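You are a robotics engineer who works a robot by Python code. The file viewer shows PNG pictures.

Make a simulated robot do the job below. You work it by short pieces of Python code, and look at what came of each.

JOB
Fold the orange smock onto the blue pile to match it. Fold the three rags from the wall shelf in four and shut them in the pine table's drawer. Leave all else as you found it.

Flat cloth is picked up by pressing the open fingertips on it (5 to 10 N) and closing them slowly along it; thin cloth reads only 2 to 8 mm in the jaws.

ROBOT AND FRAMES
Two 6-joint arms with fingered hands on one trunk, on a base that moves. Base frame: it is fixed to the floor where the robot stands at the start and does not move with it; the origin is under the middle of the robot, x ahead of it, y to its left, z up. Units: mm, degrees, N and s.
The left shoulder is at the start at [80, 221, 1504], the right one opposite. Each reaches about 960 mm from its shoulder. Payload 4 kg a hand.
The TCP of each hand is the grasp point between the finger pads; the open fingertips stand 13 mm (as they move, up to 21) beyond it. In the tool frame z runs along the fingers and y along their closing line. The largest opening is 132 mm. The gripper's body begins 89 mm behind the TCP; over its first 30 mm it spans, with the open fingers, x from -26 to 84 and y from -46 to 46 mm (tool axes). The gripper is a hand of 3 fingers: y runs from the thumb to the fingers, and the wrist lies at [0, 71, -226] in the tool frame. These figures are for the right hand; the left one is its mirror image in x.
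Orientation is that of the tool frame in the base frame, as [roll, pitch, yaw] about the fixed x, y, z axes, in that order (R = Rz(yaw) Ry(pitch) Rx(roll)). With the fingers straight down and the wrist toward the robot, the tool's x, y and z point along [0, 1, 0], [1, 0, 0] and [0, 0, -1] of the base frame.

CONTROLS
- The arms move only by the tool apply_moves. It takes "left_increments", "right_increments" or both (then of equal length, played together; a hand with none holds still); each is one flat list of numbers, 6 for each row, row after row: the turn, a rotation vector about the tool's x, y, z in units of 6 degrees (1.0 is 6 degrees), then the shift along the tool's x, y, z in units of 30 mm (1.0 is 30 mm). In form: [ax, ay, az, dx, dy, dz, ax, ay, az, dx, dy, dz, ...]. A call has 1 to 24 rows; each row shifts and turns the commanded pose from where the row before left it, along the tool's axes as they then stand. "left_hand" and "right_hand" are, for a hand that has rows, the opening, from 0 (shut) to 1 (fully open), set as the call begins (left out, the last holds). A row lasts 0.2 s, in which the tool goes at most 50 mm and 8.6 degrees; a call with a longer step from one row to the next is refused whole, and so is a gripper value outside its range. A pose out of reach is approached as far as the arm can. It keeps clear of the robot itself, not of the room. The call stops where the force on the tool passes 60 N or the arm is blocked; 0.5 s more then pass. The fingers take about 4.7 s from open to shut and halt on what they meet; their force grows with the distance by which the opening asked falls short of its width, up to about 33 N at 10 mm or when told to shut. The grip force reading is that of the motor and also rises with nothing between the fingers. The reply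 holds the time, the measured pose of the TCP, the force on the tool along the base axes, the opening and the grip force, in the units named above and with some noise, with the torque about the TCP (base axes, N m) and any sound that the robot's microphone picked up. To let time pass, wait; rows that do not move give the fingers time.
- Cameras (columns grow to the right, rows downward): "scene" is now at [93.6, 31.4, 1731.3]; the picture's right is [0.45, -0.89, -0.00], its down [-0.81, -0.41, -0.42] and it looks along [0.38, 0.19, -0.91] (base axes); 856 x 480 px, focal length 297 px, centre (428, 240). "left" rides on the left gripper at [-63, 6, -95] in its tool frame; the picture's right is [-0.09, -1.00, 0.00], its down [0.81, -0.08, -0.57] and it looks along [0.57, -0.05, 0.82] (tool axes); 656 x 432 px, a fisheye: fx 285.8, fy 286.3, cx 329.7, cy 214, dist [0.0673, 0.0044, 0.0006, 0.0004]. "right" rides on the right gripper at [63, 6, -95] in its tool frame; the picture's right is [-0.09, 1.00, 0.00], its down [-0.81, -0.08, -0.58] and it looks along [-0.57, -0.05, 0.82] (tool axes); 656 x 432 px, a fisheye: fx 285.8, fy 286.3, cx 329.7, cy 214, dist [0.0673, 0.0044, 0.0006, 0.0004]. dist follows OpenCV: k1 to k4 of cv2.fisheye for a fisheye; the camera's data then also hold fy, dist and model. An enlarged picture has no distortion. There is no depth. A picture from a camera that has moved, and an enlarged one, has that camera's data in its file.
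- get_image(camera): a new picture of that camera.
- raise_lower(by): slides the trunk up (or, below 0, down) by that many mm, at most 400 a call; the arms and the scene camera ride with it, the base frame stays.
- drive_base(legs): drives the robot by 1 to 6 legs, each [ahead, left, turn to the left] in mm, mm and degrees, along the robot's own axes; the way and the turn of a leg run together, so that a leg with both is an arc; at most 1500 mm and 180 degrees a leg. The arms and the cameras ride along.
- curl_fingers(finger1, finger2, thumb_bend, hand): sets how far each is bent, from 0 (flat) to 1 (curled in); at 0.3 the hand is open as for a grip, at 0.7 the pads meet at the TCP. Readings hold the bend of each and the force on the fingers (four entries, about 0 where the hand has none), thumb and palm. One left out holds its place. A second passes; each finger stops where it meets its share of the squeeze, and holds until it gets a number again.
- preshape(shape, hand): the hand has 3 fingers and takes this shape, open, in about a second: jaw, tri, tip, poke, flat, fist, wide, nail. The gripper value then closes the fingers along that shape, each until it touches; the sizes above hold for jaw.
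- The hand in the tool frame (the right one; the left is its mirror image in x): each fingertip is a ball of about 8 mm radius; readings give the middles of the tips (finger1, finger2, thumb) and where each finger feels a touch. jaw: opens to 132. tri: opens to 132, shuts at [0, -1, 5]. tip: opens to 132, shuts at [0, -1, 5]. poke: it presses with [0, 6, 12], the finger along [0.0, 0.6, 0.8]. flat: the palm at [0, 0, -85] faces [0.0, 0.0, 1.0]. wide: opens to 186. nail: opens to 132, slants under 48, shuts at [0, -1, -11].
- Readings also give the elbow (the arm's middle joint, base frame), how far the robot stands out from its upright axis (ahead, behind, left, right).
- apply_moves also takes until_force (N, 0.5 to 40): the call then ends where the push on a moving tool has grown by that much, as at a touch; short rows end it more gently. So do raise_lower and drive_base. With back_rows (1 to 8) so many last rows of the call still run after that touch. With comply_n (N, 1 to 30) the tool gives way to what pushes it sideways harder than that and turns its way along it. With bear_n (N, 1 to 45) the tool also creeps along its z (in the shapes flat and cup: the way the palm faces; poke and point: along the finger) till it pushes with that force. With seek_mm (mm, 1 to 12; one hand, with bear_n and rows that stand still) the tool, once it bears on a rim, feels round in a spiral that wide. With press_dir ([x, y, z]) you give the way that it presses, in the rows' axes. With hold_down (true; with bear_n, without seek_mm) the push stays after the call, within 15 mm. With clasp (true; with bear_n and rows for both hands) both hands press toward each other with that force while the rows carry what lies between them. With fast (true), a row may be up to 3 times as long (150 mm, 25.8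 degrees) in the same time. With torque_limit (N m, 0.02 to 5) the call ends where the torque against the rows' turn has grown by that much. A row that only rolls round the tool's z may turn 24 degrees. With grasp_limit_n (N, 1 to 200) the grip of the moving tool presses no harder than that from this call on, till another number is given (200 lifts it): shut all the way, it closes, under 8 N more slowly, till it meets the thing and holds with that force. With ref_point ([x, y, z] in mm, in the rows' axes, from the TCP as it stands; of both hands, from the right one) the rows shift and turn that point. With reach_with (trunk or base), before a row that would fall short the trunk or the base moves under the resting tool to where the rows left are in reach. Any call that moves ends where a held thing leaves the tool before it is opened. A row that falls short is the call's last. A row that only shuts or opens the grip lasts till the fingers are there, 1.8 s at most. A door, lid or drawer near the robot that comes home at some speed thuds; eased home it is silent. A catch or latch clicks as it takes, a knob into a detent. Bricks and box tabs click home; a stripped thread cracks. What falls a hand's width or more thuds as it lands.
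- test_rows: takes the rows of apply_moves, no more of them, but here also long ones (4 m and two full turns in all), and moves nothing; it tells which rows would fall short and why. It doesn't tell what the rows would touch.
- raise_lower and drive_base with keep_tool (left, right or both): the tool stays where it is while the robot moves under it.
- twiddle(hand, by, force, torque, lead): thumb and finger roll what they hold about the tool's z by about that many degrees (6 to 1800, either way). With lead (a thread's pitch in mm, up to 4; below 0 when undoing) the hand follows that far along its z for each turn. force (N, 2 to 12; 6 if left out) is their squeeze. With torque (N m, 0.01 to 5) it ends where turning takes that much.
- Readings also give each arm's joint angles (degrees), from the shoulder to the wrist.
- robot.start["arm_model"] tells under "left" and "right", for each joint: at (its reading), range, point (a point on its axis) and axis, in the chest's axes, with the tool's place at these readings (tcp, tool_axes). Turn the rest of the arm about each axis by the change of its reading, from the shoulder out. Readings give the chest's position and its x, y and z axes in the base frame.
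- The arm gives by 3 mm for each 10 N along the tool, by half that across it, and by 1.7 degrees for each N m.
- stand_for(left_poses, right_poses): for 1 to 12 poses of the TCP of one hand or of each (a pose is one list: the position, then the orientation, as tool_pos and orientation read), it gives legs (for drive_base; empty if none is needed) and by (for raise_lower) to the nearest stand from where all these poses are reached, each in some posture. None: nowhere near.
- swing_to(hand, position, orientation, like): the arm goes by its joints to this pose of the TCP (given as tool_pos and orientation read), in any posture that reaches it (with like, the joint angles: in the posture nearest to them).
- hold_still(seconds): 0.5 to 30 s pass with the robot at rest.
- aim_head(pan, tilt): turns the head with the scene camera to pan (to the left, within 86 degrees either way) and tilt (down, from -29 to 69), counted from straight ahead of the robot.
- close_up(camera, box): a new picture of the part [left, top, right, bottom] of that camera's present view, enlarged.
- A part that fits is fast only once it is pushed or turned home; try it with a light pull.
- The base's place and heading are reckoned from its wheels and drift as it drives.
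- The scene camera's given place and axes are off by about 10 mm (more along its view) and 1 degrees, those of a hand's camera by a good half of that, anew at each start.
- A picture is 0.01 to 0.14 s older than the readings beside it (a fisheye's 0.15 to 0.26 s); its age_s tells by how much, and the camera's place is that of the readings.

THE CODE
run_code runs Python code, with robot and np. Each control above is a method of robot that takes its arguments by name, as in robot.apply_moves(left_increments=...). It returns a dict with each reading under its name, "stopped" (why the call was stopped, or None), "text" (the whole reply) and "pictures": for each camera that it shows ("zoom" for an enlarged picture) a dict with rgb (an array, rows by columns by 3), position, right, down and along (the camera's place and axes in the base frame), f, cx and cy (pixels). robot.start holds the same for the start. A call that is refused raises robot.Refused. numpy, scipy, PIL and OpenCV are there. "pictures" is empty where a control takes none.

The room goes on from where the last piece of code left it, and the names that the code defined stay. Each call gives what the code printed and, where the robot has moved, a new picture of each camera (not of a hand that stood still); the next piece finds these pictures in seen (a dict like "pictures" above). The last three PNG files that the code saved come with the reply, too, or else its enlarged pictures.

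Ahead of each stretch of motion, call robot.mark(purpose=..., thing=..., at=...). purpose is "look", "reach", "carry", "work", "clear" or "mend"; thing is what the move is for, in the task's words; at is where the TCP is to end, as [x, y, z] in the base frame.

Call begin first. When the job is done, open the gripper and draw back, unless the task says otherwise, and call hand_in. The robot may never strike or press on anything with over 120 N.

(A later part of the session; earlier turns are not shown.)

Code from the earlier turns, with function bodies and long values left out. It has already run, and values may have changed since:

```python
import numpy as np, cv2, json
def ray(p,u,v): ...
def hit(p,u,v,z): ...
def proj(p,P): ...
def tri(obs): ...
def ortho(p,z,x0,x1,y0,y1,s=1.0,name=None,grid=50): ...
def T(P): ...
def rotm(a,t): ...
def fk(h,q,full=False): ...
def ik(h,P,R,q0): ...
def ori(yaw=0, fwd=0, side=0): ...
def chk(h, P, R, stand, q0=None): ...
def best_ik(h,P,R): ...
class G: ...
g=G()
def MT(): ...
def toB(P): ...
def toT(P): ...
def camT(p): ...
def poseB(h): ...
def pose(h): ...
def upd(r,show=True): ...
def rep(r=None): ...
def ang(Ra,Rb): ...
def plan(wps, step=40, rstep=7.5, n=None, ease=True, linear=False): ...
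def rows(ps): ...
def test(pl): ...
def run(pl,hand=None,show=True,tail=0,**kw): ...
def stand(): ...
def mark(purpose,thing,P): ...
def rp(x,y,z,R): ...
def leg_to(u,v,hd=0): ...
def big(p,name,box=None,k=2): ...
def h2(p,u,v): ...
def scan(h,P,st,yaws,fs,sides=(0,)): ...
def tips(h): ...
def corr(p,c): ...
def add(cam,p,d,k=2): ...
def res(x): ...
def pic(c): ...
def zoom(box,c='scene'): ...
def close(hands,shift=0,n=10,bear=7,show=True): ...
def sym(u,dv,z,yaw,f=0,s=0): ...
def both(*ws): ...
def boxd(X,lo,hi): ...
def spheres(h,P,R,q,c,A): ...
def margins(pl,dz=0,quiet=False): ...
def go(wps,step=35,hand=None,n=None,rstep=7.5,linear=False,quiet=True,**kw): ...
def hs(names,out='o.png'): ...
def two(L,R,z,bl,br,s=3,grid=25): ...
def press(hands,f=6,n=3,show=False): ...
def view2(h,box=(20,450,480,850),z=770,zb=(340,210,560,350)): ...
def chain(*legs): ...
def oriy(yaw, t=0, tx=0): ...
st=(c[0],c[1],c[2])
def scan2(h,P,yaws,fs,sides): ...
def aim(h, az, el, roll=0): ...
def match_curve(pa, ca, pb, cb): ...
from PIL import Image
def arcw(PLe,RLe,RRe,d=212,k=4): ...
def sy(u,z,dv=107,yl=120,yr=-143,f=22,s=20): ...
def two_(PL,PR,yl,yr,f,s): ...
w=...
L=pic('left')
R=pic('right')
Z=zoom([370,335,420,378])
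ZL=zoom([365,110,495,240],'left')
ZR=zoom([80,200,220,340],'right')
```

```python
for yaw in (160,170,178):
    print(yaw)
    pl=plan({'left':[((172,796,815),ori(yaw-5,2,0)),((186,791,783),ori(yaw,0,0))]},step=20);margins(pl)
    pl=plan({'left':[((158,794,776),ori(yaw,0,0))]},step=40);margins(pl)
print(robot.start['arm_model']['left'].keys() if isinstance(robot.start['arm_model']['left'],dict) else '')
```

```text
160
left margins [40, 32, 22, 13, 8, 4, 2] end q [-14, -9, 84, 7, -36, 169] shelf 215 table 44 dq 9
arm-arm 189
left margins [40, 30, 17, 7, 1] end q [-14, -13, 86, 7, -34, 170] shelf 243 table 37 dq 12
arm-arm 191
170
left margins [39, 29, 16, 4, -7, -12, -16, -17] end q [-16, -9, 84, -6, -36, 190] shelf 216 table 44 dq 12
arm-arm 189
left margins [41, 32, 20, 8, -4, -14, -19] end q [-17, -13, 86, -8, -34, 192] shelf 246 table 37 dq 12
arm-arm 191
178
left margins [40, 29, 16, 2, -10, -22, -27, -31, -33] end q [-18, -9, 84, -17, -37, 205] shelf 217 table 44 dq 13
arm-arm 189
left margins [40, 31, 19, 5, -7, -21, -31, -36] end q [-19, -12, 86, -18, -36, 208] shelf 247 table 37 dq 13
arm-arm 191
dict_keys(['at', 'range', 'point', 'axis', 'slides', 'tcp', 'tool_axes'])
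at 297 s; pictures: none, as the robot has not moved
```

```python
for yaw in (10,20,30):
    print(yaw)
    pl=plan({'left':[((160,800,830),ori(yaw+40,2,0)),((186,791,783),ori(yaw,0,0))]},step=20);margins(pl)
print(robot.start['arm_model']['left']['range'])
```

```text
10
left margins [43, 44, 45, 47, 47, 42, 37, 32, 27, 23, 19, 15, 12, 8, 6, 5, 4, 4, 5, 5] end q [-11, 13, 58, 14, -109, 21] shelf 97 table 44 dq 7
arm-arm 146
20
left margins [43, 44, 46, 47, 46, 41, 36, 31, 26, 22, 18, 14, 11, 8, 7, 7, 7, 7] end q [-9, 12, 60, 19, -107, 29] shelf 100 table 44 dq 7
arm-arm 152
30
left margins [43, 44, 46, 47, 47, 42, 37, 32, 27, 23, 19, 15, 13, 11, 10, 10, 10] end q [-8, 11, 61, 24, -105, 37] shelf 104 table 44 dq 6
arm-arm 161
[[-107.0, 107.0], [-66.0, 124.0], [0.0, 0.0], [2.0, 147.0], [-164.0, 164.0], [-115.0, 115.0], [-172.0, 172.0]]
at 297 s; pictures: none, as the robot has not moved
```

```python
mark('mend','yellow rag',(186,799,780))
go({'left':[((165,805,825),ori(55,2,0)),((186,799,786),ori(18,0,0))]},step=20,hand=0.15,rstep=8)
print(tips('left'))
L=pic('left');ortho(L,768,110,260,740,850,5,'o.png',20)
```

```text
t 301.3 stopped: None | base [206.7, 576.2, 9.5] chest z 1508.8 {}
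  left [187.1 798.8 785.5] z [-0.  0. -1.] y [ 0.95  0.31 -0.  ] F [0.2 0.6 0.1] w 20.1 gf 0.1 ff [0.0, 0.0, 0.1, 0.0, 0.0, 0.0] q [-9, 12, 0, 61, 18, -109, 27]
  right [135.1 499.6 835.1] z [ 0.09  0.   -1.  ] y [-0.7  -0.71 -0.07] F [-0.7 -0.5 -0.9] w 33.6 gf 0.1 ff [0.0, 0.1, 0.1, 0.0, 0.1, 0.0] q [-1, -21, 0, 102, 36, -51, 119]
[[208.46731835 792.00475389 780.85464956]
 [200.10456068 816.41639377 781.04470775]
 [168.94916555 793.07262676 781.70037222]]
at 301 s; pictures: scene, left, o.png
```

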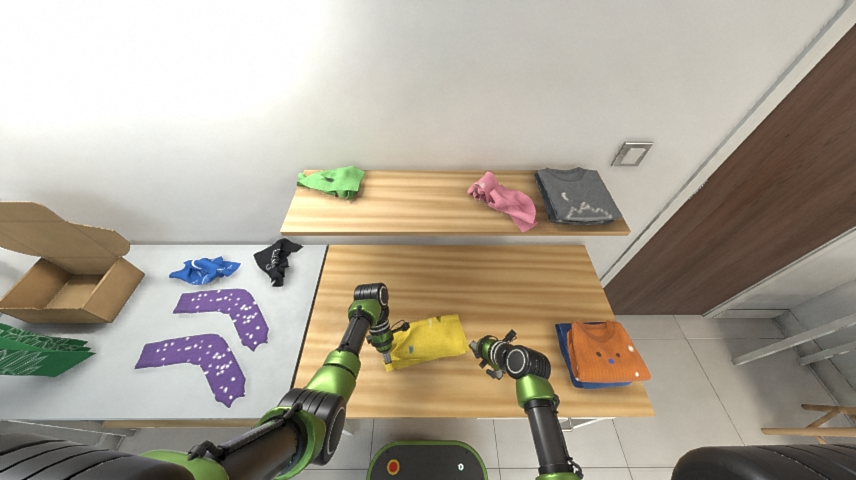

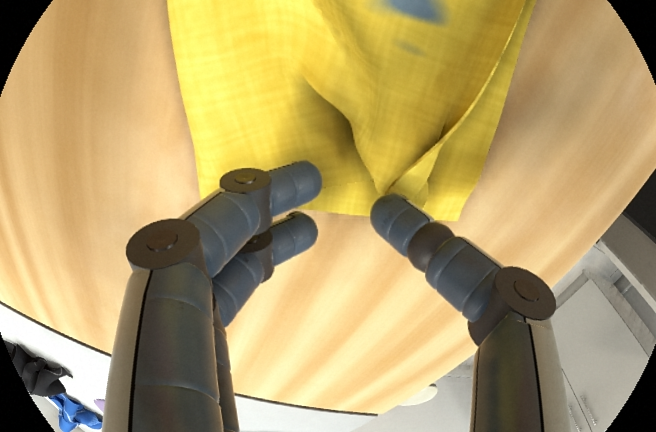

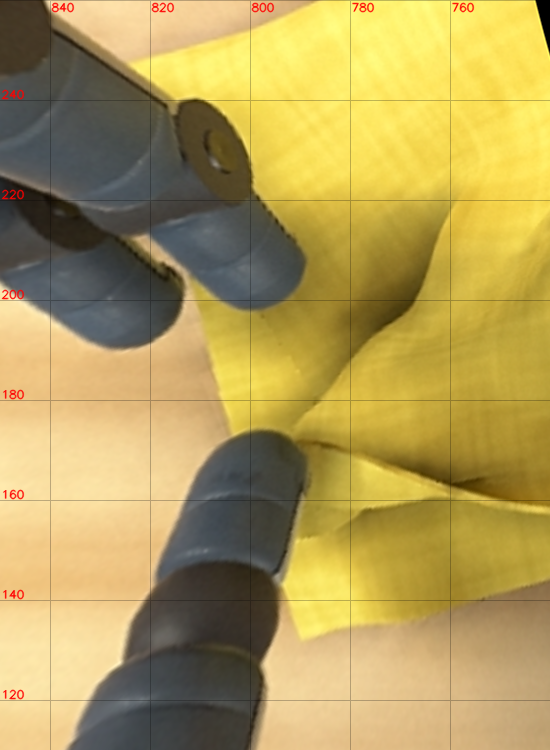

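```python
go({'left':[((186,795,779),ori(18,0,0))]},n=2,show=False)
r=press(['left'],f=5,show=True)
Rr=np.zeros((9,6));Rr[:8,4]=-22/8/30
r=upd(robot.apply_moves(left_increments=Rr.ravel().tolist(),left_hand=0.49,bear_n=4))
print(tips('left'))
L=pic('left');ortho(L,763,100,260,720,850,5,'o.png',20)
```

```text
t 303.1 stopped: None | base [206.7, 576.2, 9.5] chest z 1508.9 {}
  left [186.4 795.2 777.9] z [-0.  0. -1.] y [ 0.95  0.31 -0.  ] F [-0.   1.2  3.1] w 20.9 gf 0.1 ff [0.0, 0.0, 0.0, 0.0, 0.1, 0.1] q [-9, 12, 0, 58, 18, -107, 27]
  right [135.1 499.6 835.1] z [ 0.09  0.   -1.  ] y [-0.7  -0.71 -0.07] F [-0.  -0.7 -0.3] w 33.6 gf 0.0 ff [0.0, 0.0, 0.0, 0.0, 0.0, 0.1] q [-1, -21, 0, 102, 36, -51, 119]
t 305.6 stopped: None | base [206.7, 576.2, 9.5] chest z 1508.8 {}
  left [165.5 787.3 775.3] z [ 0.  0. -1.] y [0.95 0.31 0.  ] F [-0.4  0.5  4.3] w 68.6 gf 0.0 ff [0.0, 0.0, 0.0, 0.0, 0.0, 0.0] q [-11, 9, 0, 63, 19, -107, 28]
  right [135.3 499.6 835.1] z [ 0.09  0.   -1.  ] y [-0.7  -0.71 -0.07] F [-0.4 -1.1 -1.1] w 33.6 gf 0.0 ff [0.1, 0.0, 0.0, 0.0, 0.0, 0.0] q [-1, -21, 0, 102, 36, -51, 119]
[[212.54474811 789.79153019 770.25885632]
 [202.61167452 812.22914833 769.84978306]
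 [125.9079881  774.36912506 771.2544636 ]]
at 306 s; pictures: scene, left, o.png
```

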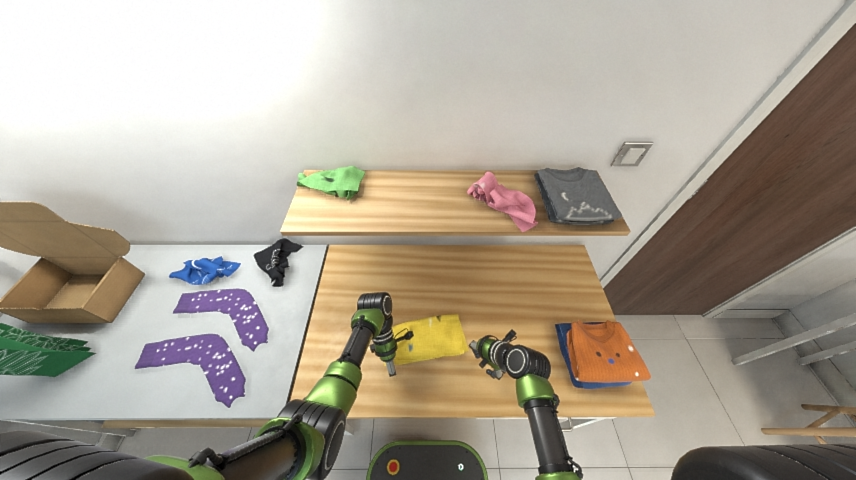

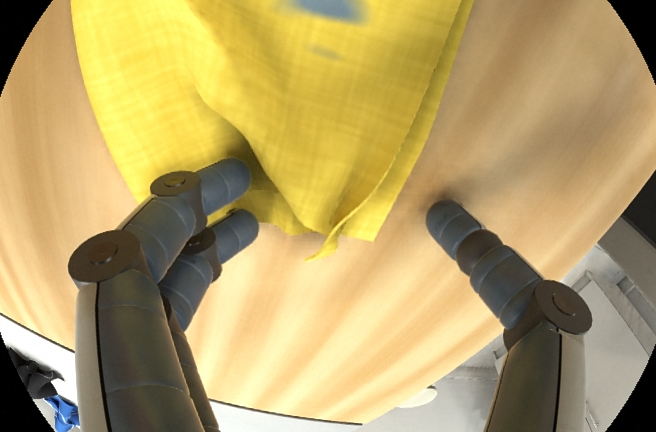

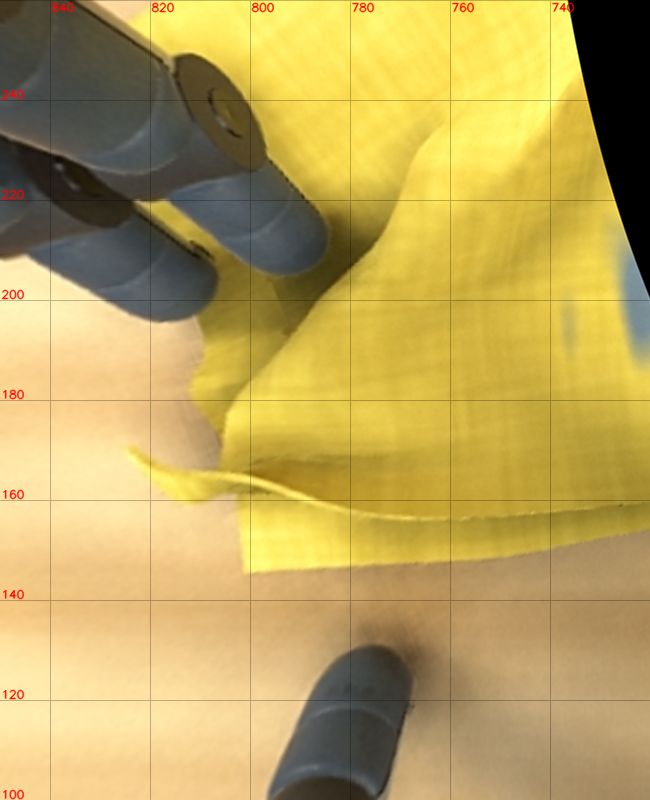

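```python
Z=zoom([365,325,435,380]);Image.fromarray(Z['rgb']).save('z.png')
ZL=zoom([220,100,420,300],'left');Image.fromarray(ZL['rgb']).save('zl.png')
ZR=zoom([60,150,240,340],'right');Image.fromarray(ZR['rgb']).save('zr.png')
print(ZL['position'])
```

```text
[194.2012919  730.85359956 863.12870453]
at 306 s; pictures: z.png, zl.png, zr.png
```

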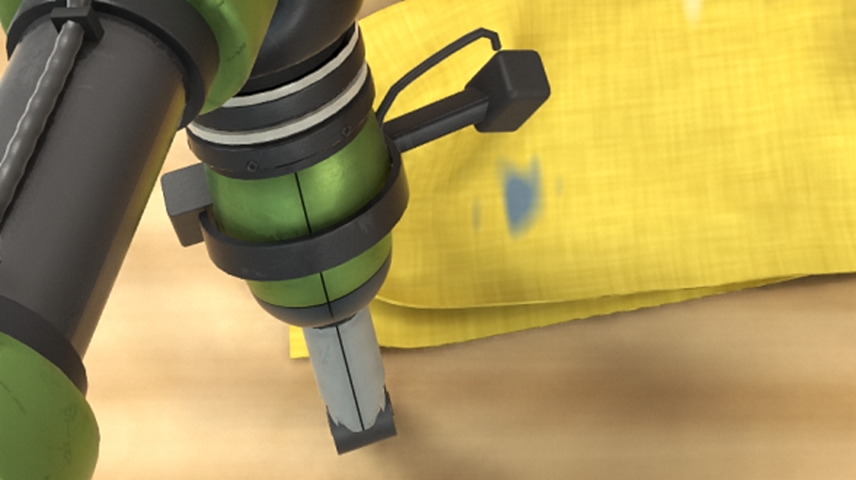

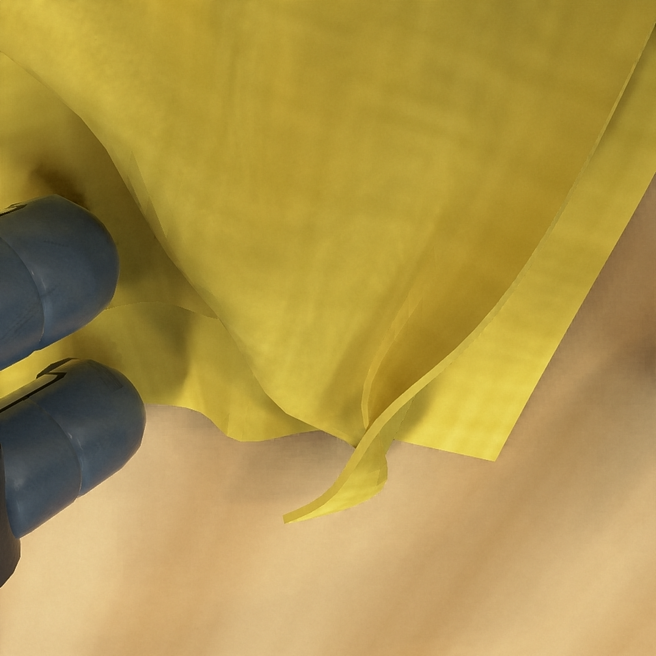

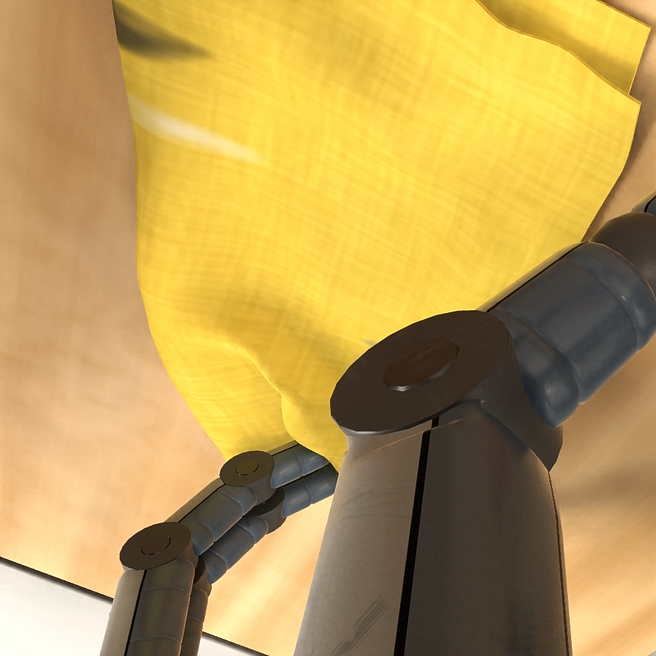

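```python
mark('reach','yellow rag',(190,812,830))
go({'left':[((168,790,815),ori(24,0,0)),((190,815,835),ori(104,0,0))]},step=20,hand=0.3,rstep=8)
Z=zoom([372,300,482,385]);
ortho(Z,765,100,350,500,860,2.5,'z.png',25)
L=pic('left');ortho(L,763,100,300,700,860,4,'o.png',20)
ZL=zoom([240,30,480,270],'left');Image.fromarray(ZL['rgb']).save('zl.png')
```

```text
t 308.9 stopped: None | base [206.7, 576.2, 9.5] chest z 1508.8 {}
  left [189.8 816.3 833.1] z [-0.01 -0.01 -1.  ] y [-0.25  0.97 -0.01] F [-0.1  0.1  0.5] w 39.0 gf 0.0 ff [0.0, 0.1, 0.0, 0.0, 0.0, 0.1] q [0, -5, 0, 89, 40, -77, 97]
  right [135.5 499.8 835. ] z [ 0.09  0.   -1.  ] y [-0.7  -0.71 -0.07] F [-0.2 -0.5 -0.6] w 33.6 gf 0.0 ff [0.1, 0.1, 0.0, 0.1, 0.0, 0.0] q [-1, -21, 0, 102, 36, -51, 119]
at 309 s; pictures: scene, left, z.png, o.png, zl.png
```

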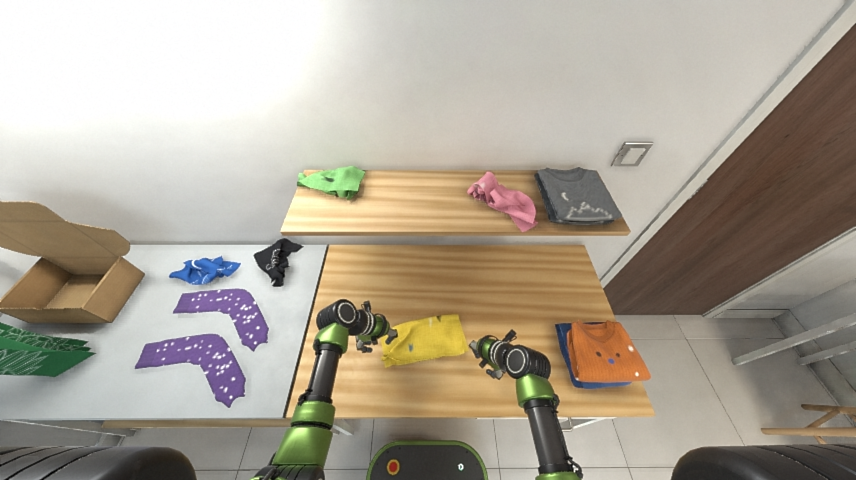

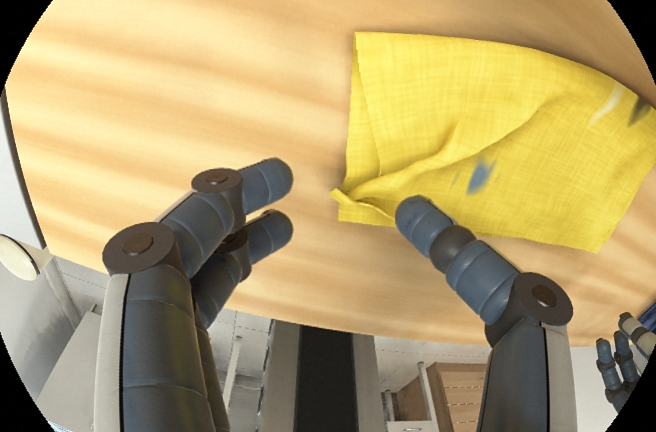

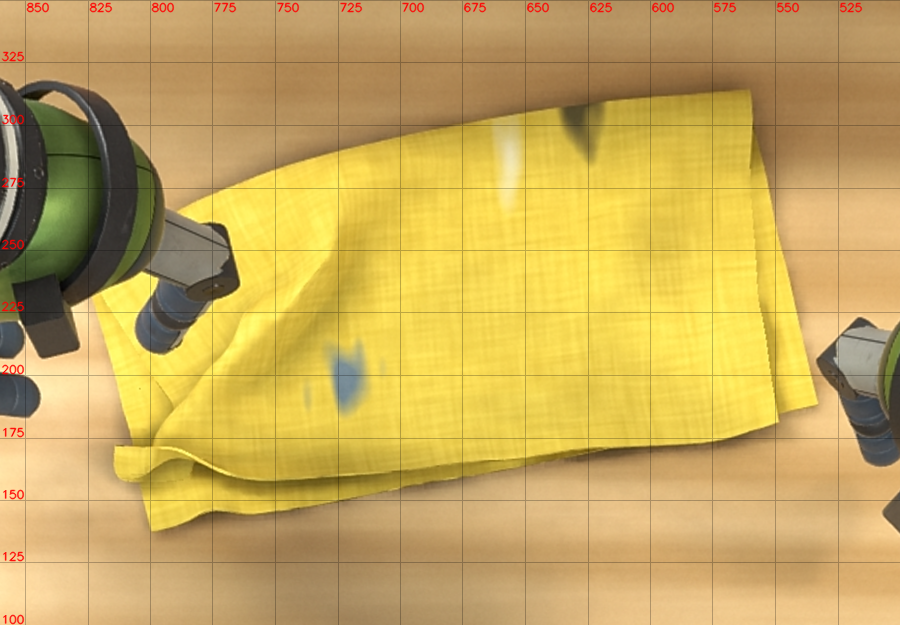

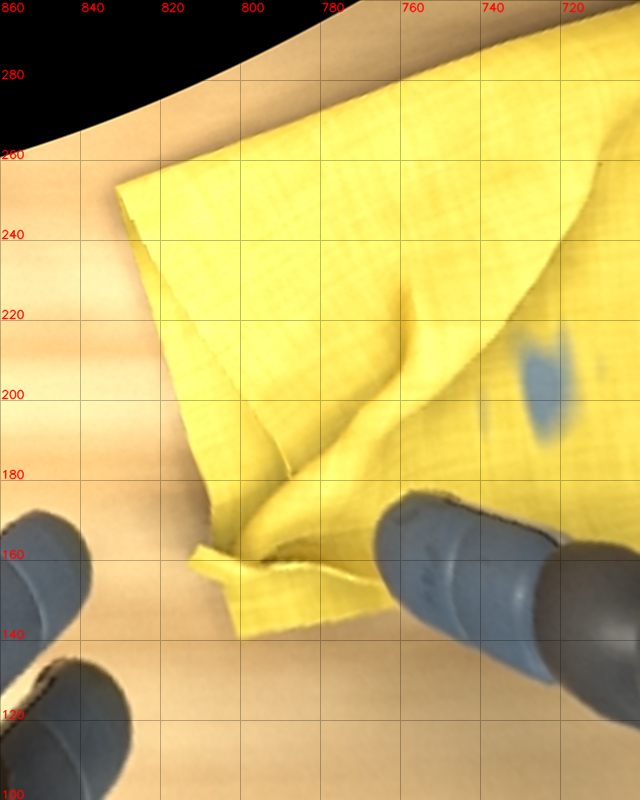

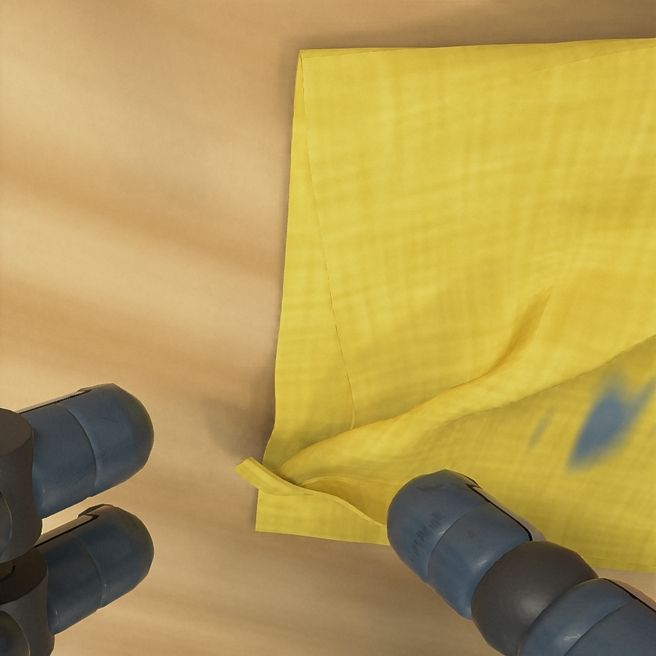

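```python
print(st,stand())
scan2('left',(265,570,795),[100,110],[0,15],[0,20,35,50])
for P in [(-28,280,712),(-140,280,712),(-260,280,712)]:
    scan2('right',P,[0,-20,-160,-180],[20,40,60],[0,20])
Z=zoom([505,395,605,450]);Image.fromarray(Z['rgb']).save('z.png')
ortho(Z,712,-80,60,180,380,4,'o.png',20)
```

```text
(np.float64(-247.25279906133838), np.float64(665.0050787870058), np.float64(1508.8)) [-248.38682194  664.88679051 1508.8       ]
left (265, 570, 795) fwd [0, 15] side [0, 20, 35, 50]
    yaw 100   43   56 |   22   42 |  -99  -99 |  -99  -99 |
    yaw 110   46   53 |   28   27 |  -99  -99 |  -99  -99 |
right (-28, 280, 712) fwd [20, 40, 60] side [0, 20]
    yaw 0   39   34   10 |   27   29   12 |
    yaw -20   31   31   11 |   19   27   12 |
    yaw -160   17    1  -99 |   17    4  -99 |
    yaw -180   16   -3  -99 |   16    1  -99 |
right (-140, 280, 712) fwd [20, 40, 60] side [0, 20]
    yaw 0   23   -4  -22 |   21    2  -13 |
    yaw -20   21   -2  -18 |   20    3  -12 |
    yaw -160  -14  -25  -99 |   -7  -99  -99 |
    yaw -180  -18  -29  -99 |  -10  -99  -99 |
right (-260, 280, 712) fwd [20, 40, 60] side [0, 20]
    yaw 0  -15  -31  -40 |   -6  -20  -31 |
    yaw -20  -12  -28  -36 |   -5  -18  -99 |
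    yaw -160  -34  -99  -99 |  -26  -99  -99 |
    yaw -180  -38  -99  -99 |  -29  -99  -99 |
at 309 s; pictures: z.png, o.png
```

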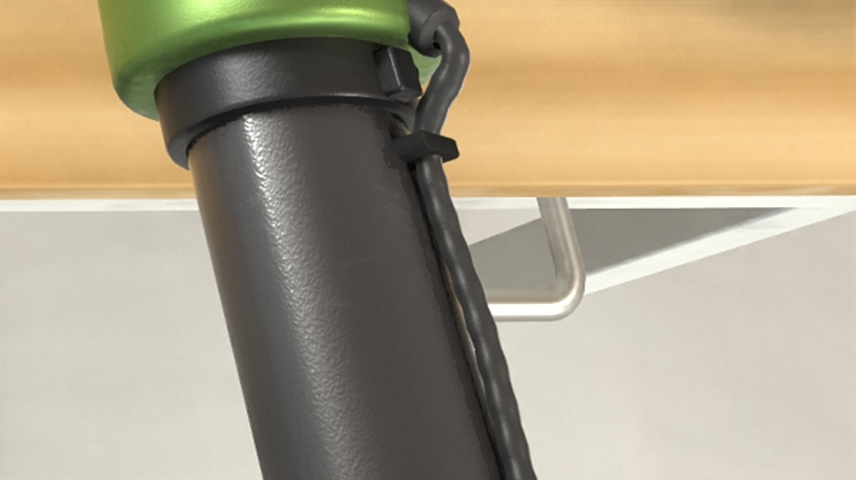

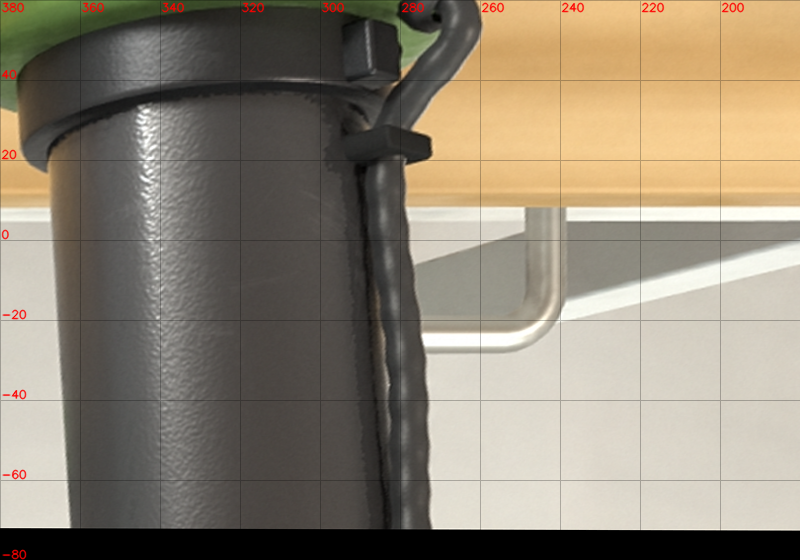

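```python
def m_(h,P,R,s,q0=None):
    yaw=0
    qq,e,m=chk(h,P,R,s,q0 if q0 is not None else [0,0,90,0,-60,0]);return (m if e<2 else -99),qq
for cu in (-248,-330,-420):
  for cz in (1300,1400,1509,1580):
    o=[]
    for f,s in ((30,0),(30,25),(45,0),(45,25)):
        o.append([m_('right',(u,290,712),ori(0,f,s),(cu,665,cz))[0] for u in (-25,-150,-280)])
    print(cu,cz,o)
print(m_('right',(-280,290,712),ori(0,30,0),(-248,665,1509)))
```

```text
-248 1300 [[16, 5, -29], [-6, -2, -16], [24, -13, -38], [1, -3, -25]]
-248 1400 [[32, 5, -29], [10, 10, -16], [30, -13, -38], [17, -3, -25]]
-248 1509 [[45, 5, -30], [30, 10, -16], [30, -13, -38], [25, -3, -25]]
-248 1580 [[48, 5, -30], [29, 10, -99], [30, -13, -38], [14, -99, -99]]
-330 1300 [[11, 20, -10], [-7, -5, -1], [27, 14, -25], [4, -1, -13]]
-330 1400 [[27, 35, -10], [10, 11, -1], [40, 14, -25], [19, 15, -13]]
-330 1509 [[45, 35, -10], [31, 28, -1], [49, 14, -25], [40, 15, -13]]
-330 1580 [[50, 35, -10], [-99, 28, -1], [46, 14, -25], [-99, 15, -99]]
-420 1300 [[7, 13, 20], [-5, -7, -4], [25, 25, 0], [7, 2, -1]]
-420 1400 [[24, 29, 21], [12, 10, 12], [41, 38, 0], [23, 18, 6]]
-420 1509 [[43, 47, 21], [35, 30, 19], [58, 45, 0], [45, 36, 6]]
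-420 1580 [[32, 53, 21], [-99, 19, 19], [32, 45, 0], [-99, -99, 6]]
(-30, array([ 137.,  -15.,   77.,   -8.,  -55., -132.]))
at 309 s; pictures: none, as the robot has not moved
```

```python
mark('reach','yellow rag',(248,552,780))
w={'left':[((225,680,850),ori(104,0,0)),((246,562,815),ori(104,0,0)),((248,552,787),ori(104,0,0))],
   'right':[((110,420,880),ori(-125,10,5)),((100,340,940),ori(-115,15,10)),((100,330,955),ori(-115,15,10))]}
go(w,step=40,hand={'left':0.17,'right':0.3},quiet=False)
print(tips('left'))
L=pic('left');ortho(L,764,170,330,500,640,5,'o.png',20)
```

```text
left margins [39, 41, 44, 46, 49, 53, 52, 52, 49, 42] end q [-33, 23, 45, 40, -43, 114] shelf 99 table 48 dq 8
right margins [44, 42, 40, 38, 36, 28, 19, 12, 8, 7] end q [49, -15, 114, 57, -108, 78] shelf 222 table 94 dq 8
arm-arm 163
t 310.4 stopped: None | base [206.7, 576.2, 9.5] chest z 1508.8 {}
  left [218.1 707.1 849.4] z [-0.  0. -1.] y [-0.25  0.97  0.  ] F [0.2 0.7 0.1] w 22.2 gf 0.1 ff [0.0, 0.1, 0.0, 0.0, 0.0, 0.0] q [-17, 2, 0, 85, 36, -68, 112]
  right [117.  449.7 862.3] z [ 0.15  0.05 -0.99] y [-0.62 -0.78 -0.13] F [-0.4 -0.6 -0.6] w 39.1 gf 0.0 ff [0.0, 0.0, 0.1, 0.1, 0.1, 0.1] q [16, -24, 0, 108, 46, -66, 98]
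[[225.29468428 728.61030231 844.4667019 ]
 [202.53453219 723.5746864  844.0691478 ]
 [222.91521429 687.46445348 845.82951016]]
at 310 s; pictures: scene, right, left, o.png
```

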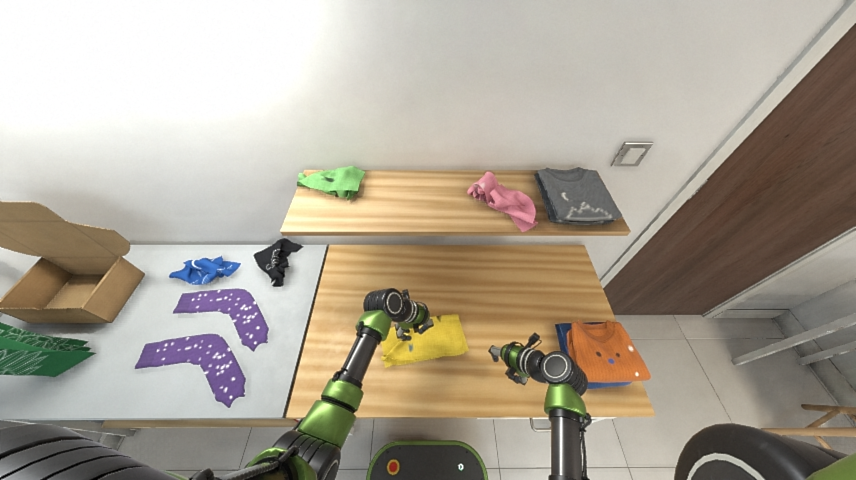

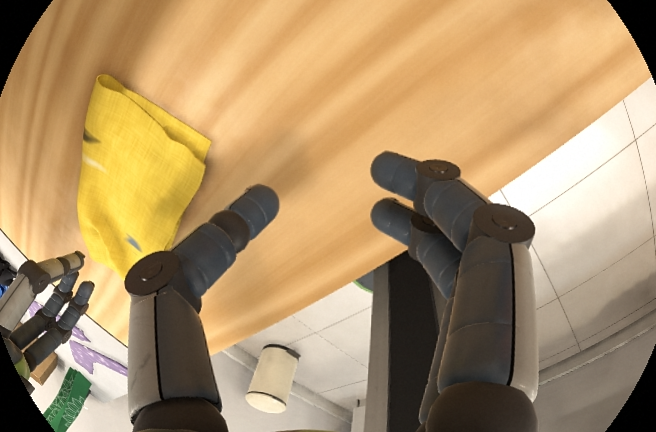

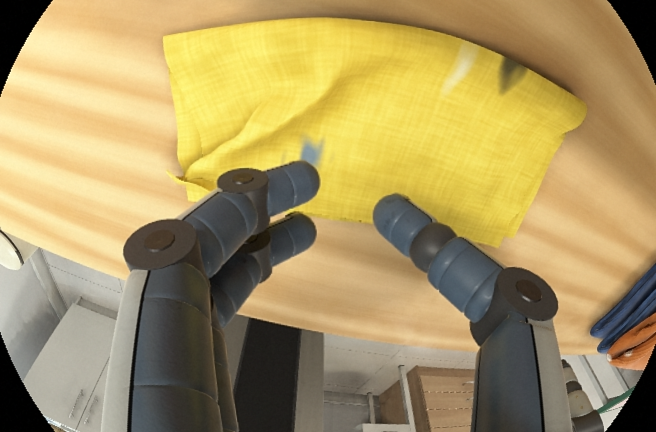

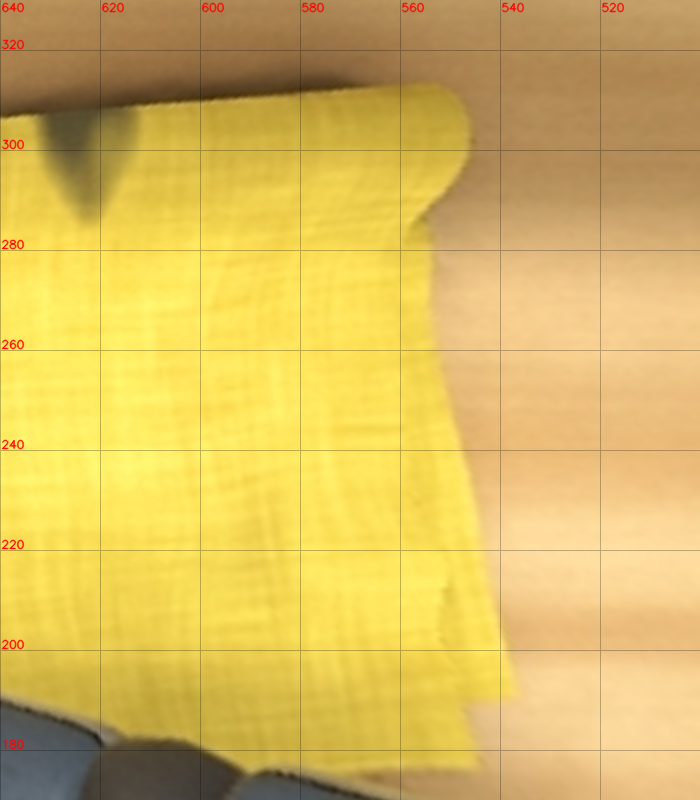

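```python
_rep0=rep
def rep(r=None):
    _rep0(r) if r is not None else _rep0()
    t=(r or g.st).get('text','')
    for l in t.split('\n'):
        if 'out of reach' in l or 'sound' in l.lower() or 'short' in l: print('  !!',l)
w={'left':[((244,572,818),ori(104,0,0)),((248,553,787),ori(104,0,0))],
   'right':[((170,385,915),ori(-125,12,12)),((180,370,930),ori(-125,15,15))]}
pl=plan(w,step=35);margins(pl);print(test(pl))
```

```text
left margins [48, 50, 53, 52, 52, 52, 48, 43] end q [-33, 23, 45, 40, -43, 114] shelf 102 table 48 dq 8
right margins [39, 39, 39, 35, 32, 28, 27, 26] end q [36, -11, 104, 61, -89, 91] shelf 165 table 118 dq 4
arm-arm 104
8 rows: right hand would fall short: row 1, 2 (row 1: the arm would meet the robot's body; short by 6.0 mm and 1.0 degrees; another posture of the arm reaches the last pose; with reach_with the robot looks for a place from which the rows are in reach)
left fingertips at the last pose, as now bent (base frame): [[720.0, 567.0, 782.0], [698.0, 557.0, 782.0], [724.0, 526.0, 784.0]]
right fingertips at the last pose, as now bent (base frame): [[678.0, 326.0, 916.0], [657.0, 337.0, 914.0], [692.0, 378.0, 936.0]]
None
at 310 s; pictures: scene
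```

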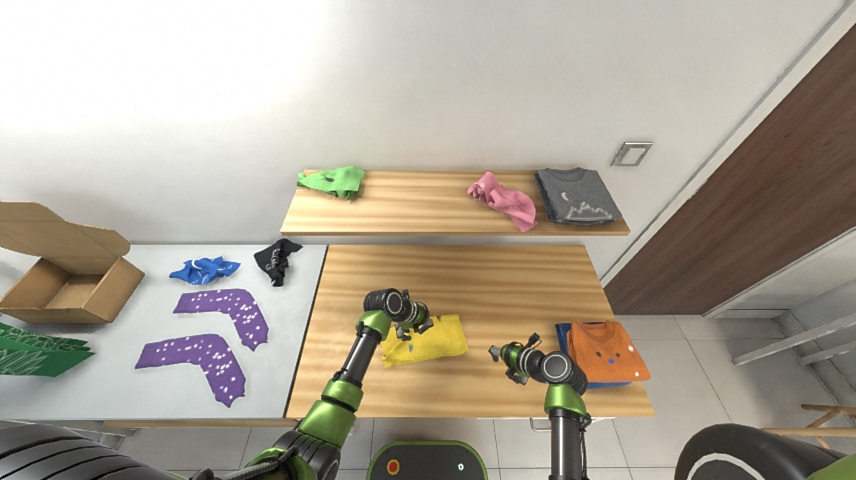

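```python
def tok(pl):
    R={h:rows(p) for h,p in pl.items()};N=len(next(iter(R.values())))
    if N>24:
        idx=np.unique(np.round(np.linspace(0,N,25)).astype(int));R={h:rows([p[i] for i in idx]) for h,p in pl.items()}
    t=robot.test_rows(**{h+'_increments':R[h].ravel().tolist() for h in R})['text']
    ok='fall short' not in t
    if not ok:print(t[:400])
    return ok
def go(wps,step=35,hand=None,n=None,rstep=7.5,linear=False,quiet=True,**kw):
    pl=plan(wps,step=step,n=n,rstep=rstep,linear=linear)
    assert margins(pl,quiet=quiet),'path not ok'
    assert tok(pl),'falls short'
    return run(pl,hand=hand,**kw)
w={'left':[((235,640,838),ori(104,0,0)),((245,568,815),ori(104,0,0)),((248,553,787),ori(104,0,0))],
   'right':[((165,440,875),ori(-128,8,8)),((215,385,915),ori(-128,10,14)),((222,370,925),ori(-128,10,15))]}
go(w,step=35,quiet=False)
print(tips('left'))
L=pic('left');ortho(L,764,170,330,500,640,5,'o.png',20)
```

```text
left margins [48, 50, 53, 54, 52, 52, 48, 43] end q [-33, 23, 45, 40, -43, 114] shelf 101 table 47 dq 7
right margins [40, 42, 43, 40, 36, 32, 30, 29] end q [31, -3, 97, 57, -86, 99] shelf 125 table 115 dq 4
arm-arm 89
t 313.1 stopped: None | base [206.7, 576.2, 9.5] chest z 1508.8 {}
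  left [248.4 552.3 787.2] z [ 0. -0. -1.] y [-0.24  0.97 -0.  ] F [0.5 0.9 0.3] w 22.2 gf 0.0 ff [0.1, 0.1, 0.1, 0.0, 0.1, 0.0] q [-34, 22, 0, 47, 39, -44, 115]
  right [222.4 369.9 924.6] z [ 0.17  0.25 -0.95] y [-0.6  -0.74 -0.31] F [ 0.4 -0.4 -1.1] w 39.1 gf 0.1 ff [0.0, 0.0, 0.0, 0.0, 0.0, 0.1] q [31, -4, 0, 98, 57, -86, 99]
[[255.6483664  573.84716029 782.20963752]
 [232.88146562 568.84962356 781.72708667]
 [253.18998028 532.71165481 783.73493301]]
at 313 s; pictures: scene, right, left, o.png
```

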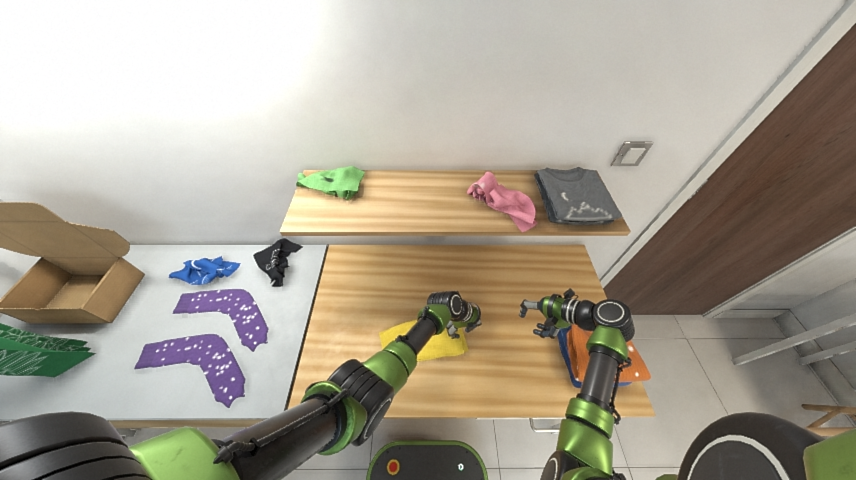

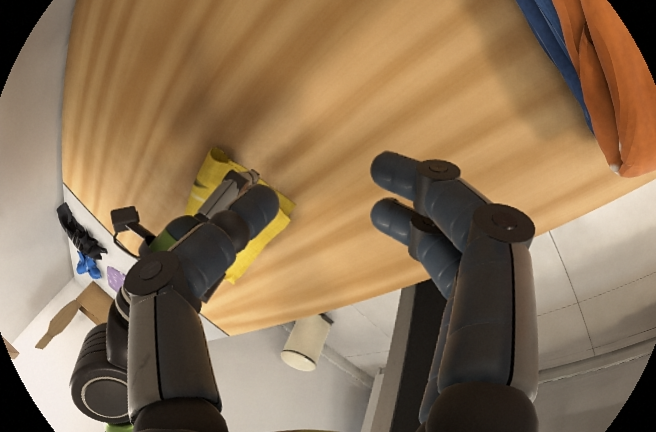

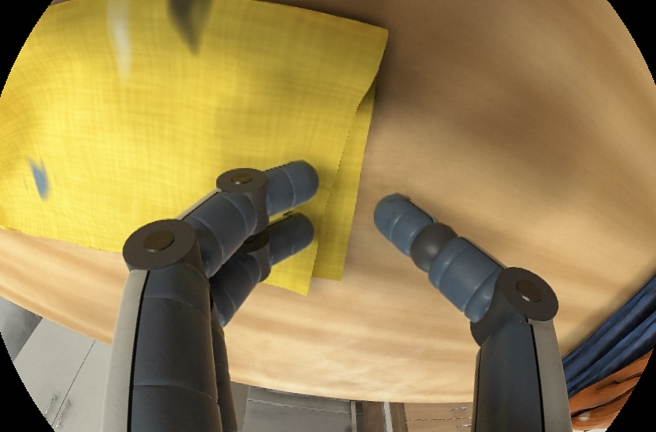

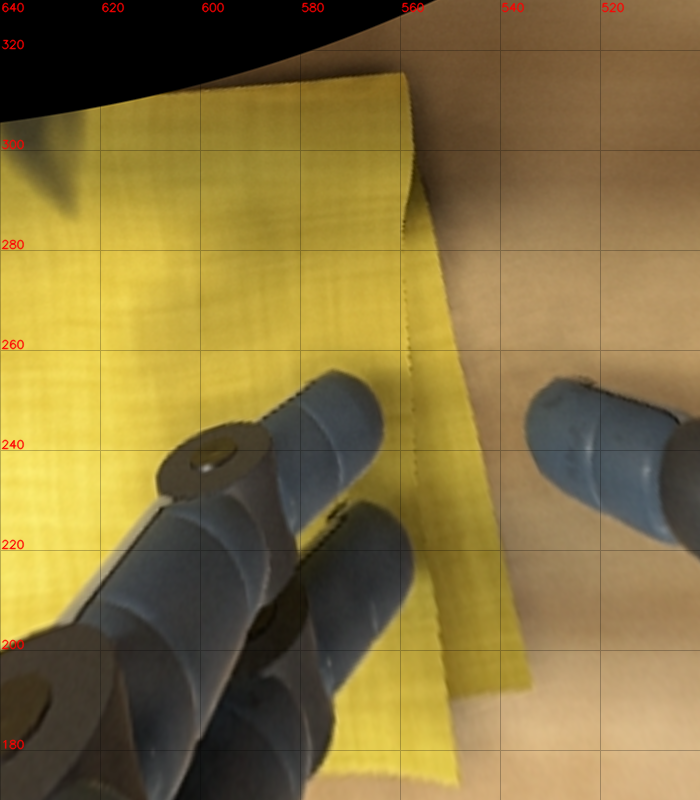

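```python
go({'left':[((248,554.5,779),ori(104,0,0))]},n=2,show=False)
r=press(['left'],f=6,show=True)
r=close(['left'],shift=-10,n=9)
print(tips('left'))
ZL=zoom([240,100,440,300],'left');Image.fromarray(ZL['rgb']).save('zl.png')
```

```text
t 315.2 stopped: None | base [206.7, 576.2, 9.5] chest z 1509.0 {}
  left [248.4 554.9 775.6] z [-0.01  0.   -1.  ] y [-0.24  0.97  0.  ] F [-0.7  1.5  5.9] w 22.6 gf 0.1 ff [0.1, 0.1, 0.0, 0.0, 0.0, 0.1] q [-33, 24, 0, 41, 42, -42, 111]
  right [221.7 370.4 924.8] z [ 0.17  0.25 -0.95] y [-0.6  -0.74 -0.31] F [ 0.3 -0.7 -1.2] w 39.1 gf 0.0 ff [0.0, 0.0, 0.0, 0.0, 0.0, 0.0] q [31, -4, 0, 98, 57, -86, 99]
t 317.7 stopped: None | base [206.7, 576.2, 9.5] chest z 1508.8 {}
  left [245.1 565.3 774.1] z [-0.01  0.   -1.  ] y [-0.24  0.97  0.  ] F [0.4 0.4 0.8] w 0.0 gf 32.9 ff [0.0, 0.1, 0.0, 0.0, 0.0, 0.0] q [-32, 22, 0, 44, 41, -43, 111]
  right [222.3 370.2 924.8] z [ 0.17  0.25 -0.95] y [-0.6  -0.74 -0.31] F [-0.3 -0.6 -0.9] w 39.1 gf 0.1 ff [0.0, 0.1, 0.1, 0.0, 0.1, 0.0] q [31, -4, 0, 98, 57, -86, 99]
[[258.23705072 561.3189248  774.705386  ]
 [234.96975233 556.26534836 774.47259753]
 [244.74260457 569.86289082 776.60290217]]
at 318 s; pictures: scene, left, zl.png
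```

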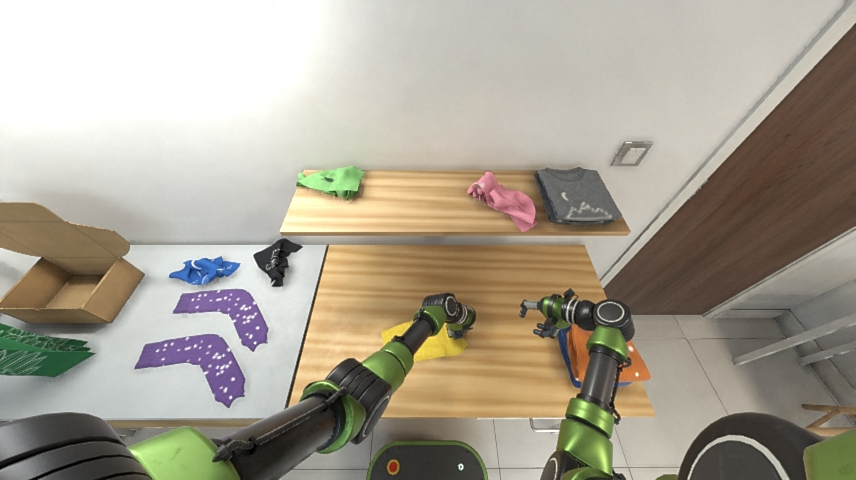

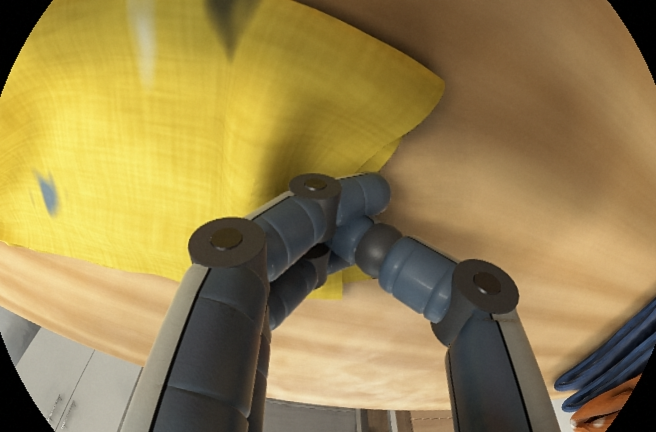

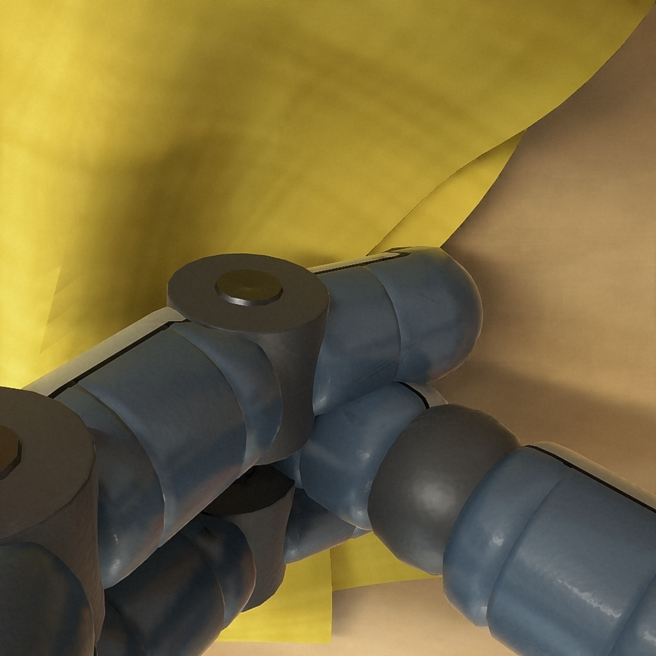

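```python
Z=zoom([420,300,490,370]);Image.fromarray(Z['rgb']).save('z.png')
ZR=zoom([170,130,310,270],'right');Image.fromarray(ZR['rgb']).save('zr.png')
print(g.st['left_bend'],g.st['left_fingertips'])
```

```text
[0.77, 0.76, 0.77] [[-11.8, -7.0, -0.7], [12.0, -6.4, -0.3], [-0.7, 4.5, -2.5]]
at 318 s; pictures: z.png, zr.png
```

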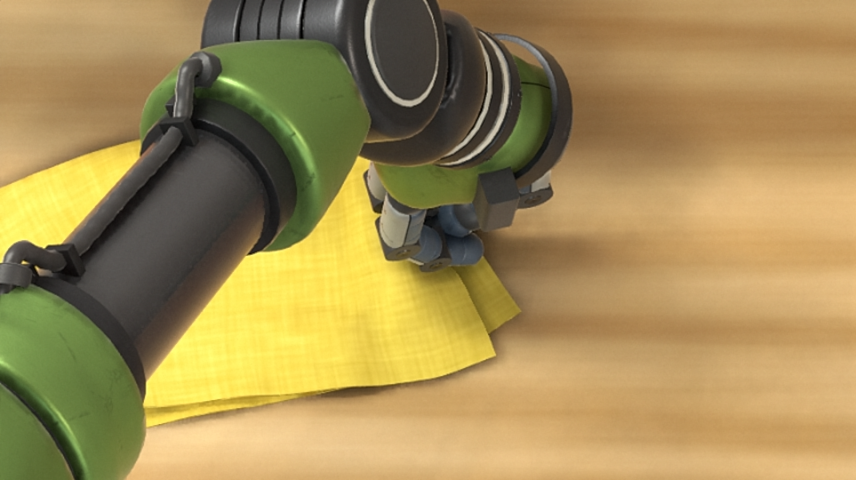

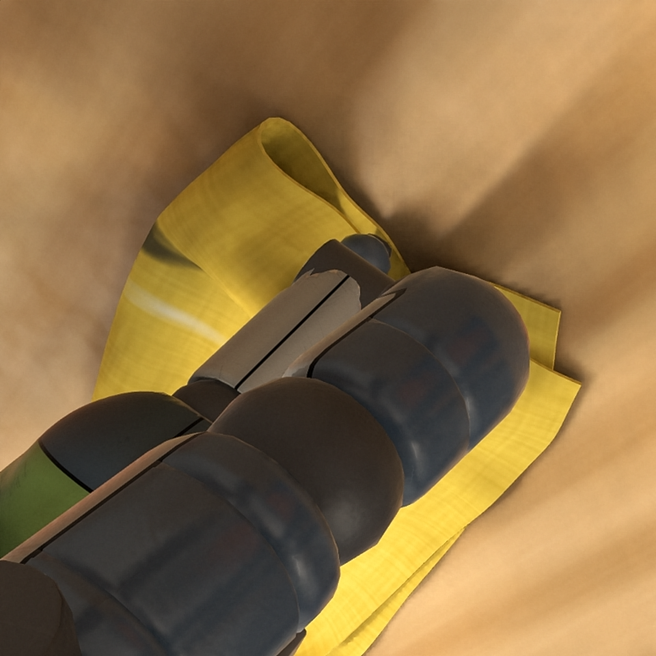

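```python
mark('work','yellow rag',(250,545,800))
go({'left':[((246,560,790),ori(104,0,0)),((250,545,800),ori(104,0,0))]},step=10)
Z=zoom([420,300,490,370]);Image.fromarray(Z['rgb']).save('z.png')
ZL=zoom([240,100,440,300],'left');Image.fromarray(ZL['rgb']).save('zl.png')
ZR=zoom([170,130,310,270],'right');Image.fromarray(ZR['rgb']).save('zr.png')
```

```text
t 319.5 stopped: None | base [206.7, 576.2, 9.5] chest z 1508.8 {}
  left [250.1 544.7 799.9] z [-0.  0. -1.] y [-0.24  0.97  0.  ] F [0.3 0.8 0.3] w 0.0 gf 3.2 ff [0.0, 0.0, 0.1, 0.1, 0.1, 0.0] q [-34, 22, 0, 49, 37, -45, 118]
  right [222.4 370.1 924.7] z [ 0.17  0.25 -0.95] y [-0.6  -0.74 -0.31] F [ 0.3 -0.8 -0.8] w 39.1 gf 0.0 ff [0.0, 0.0, 0.0, 0.1, 0.0, 0.0] q [31, -4, 0, 98, 57, -86, 99]
at 320 s; pictures: scene, left, z.png, zl.png, zr.png
```

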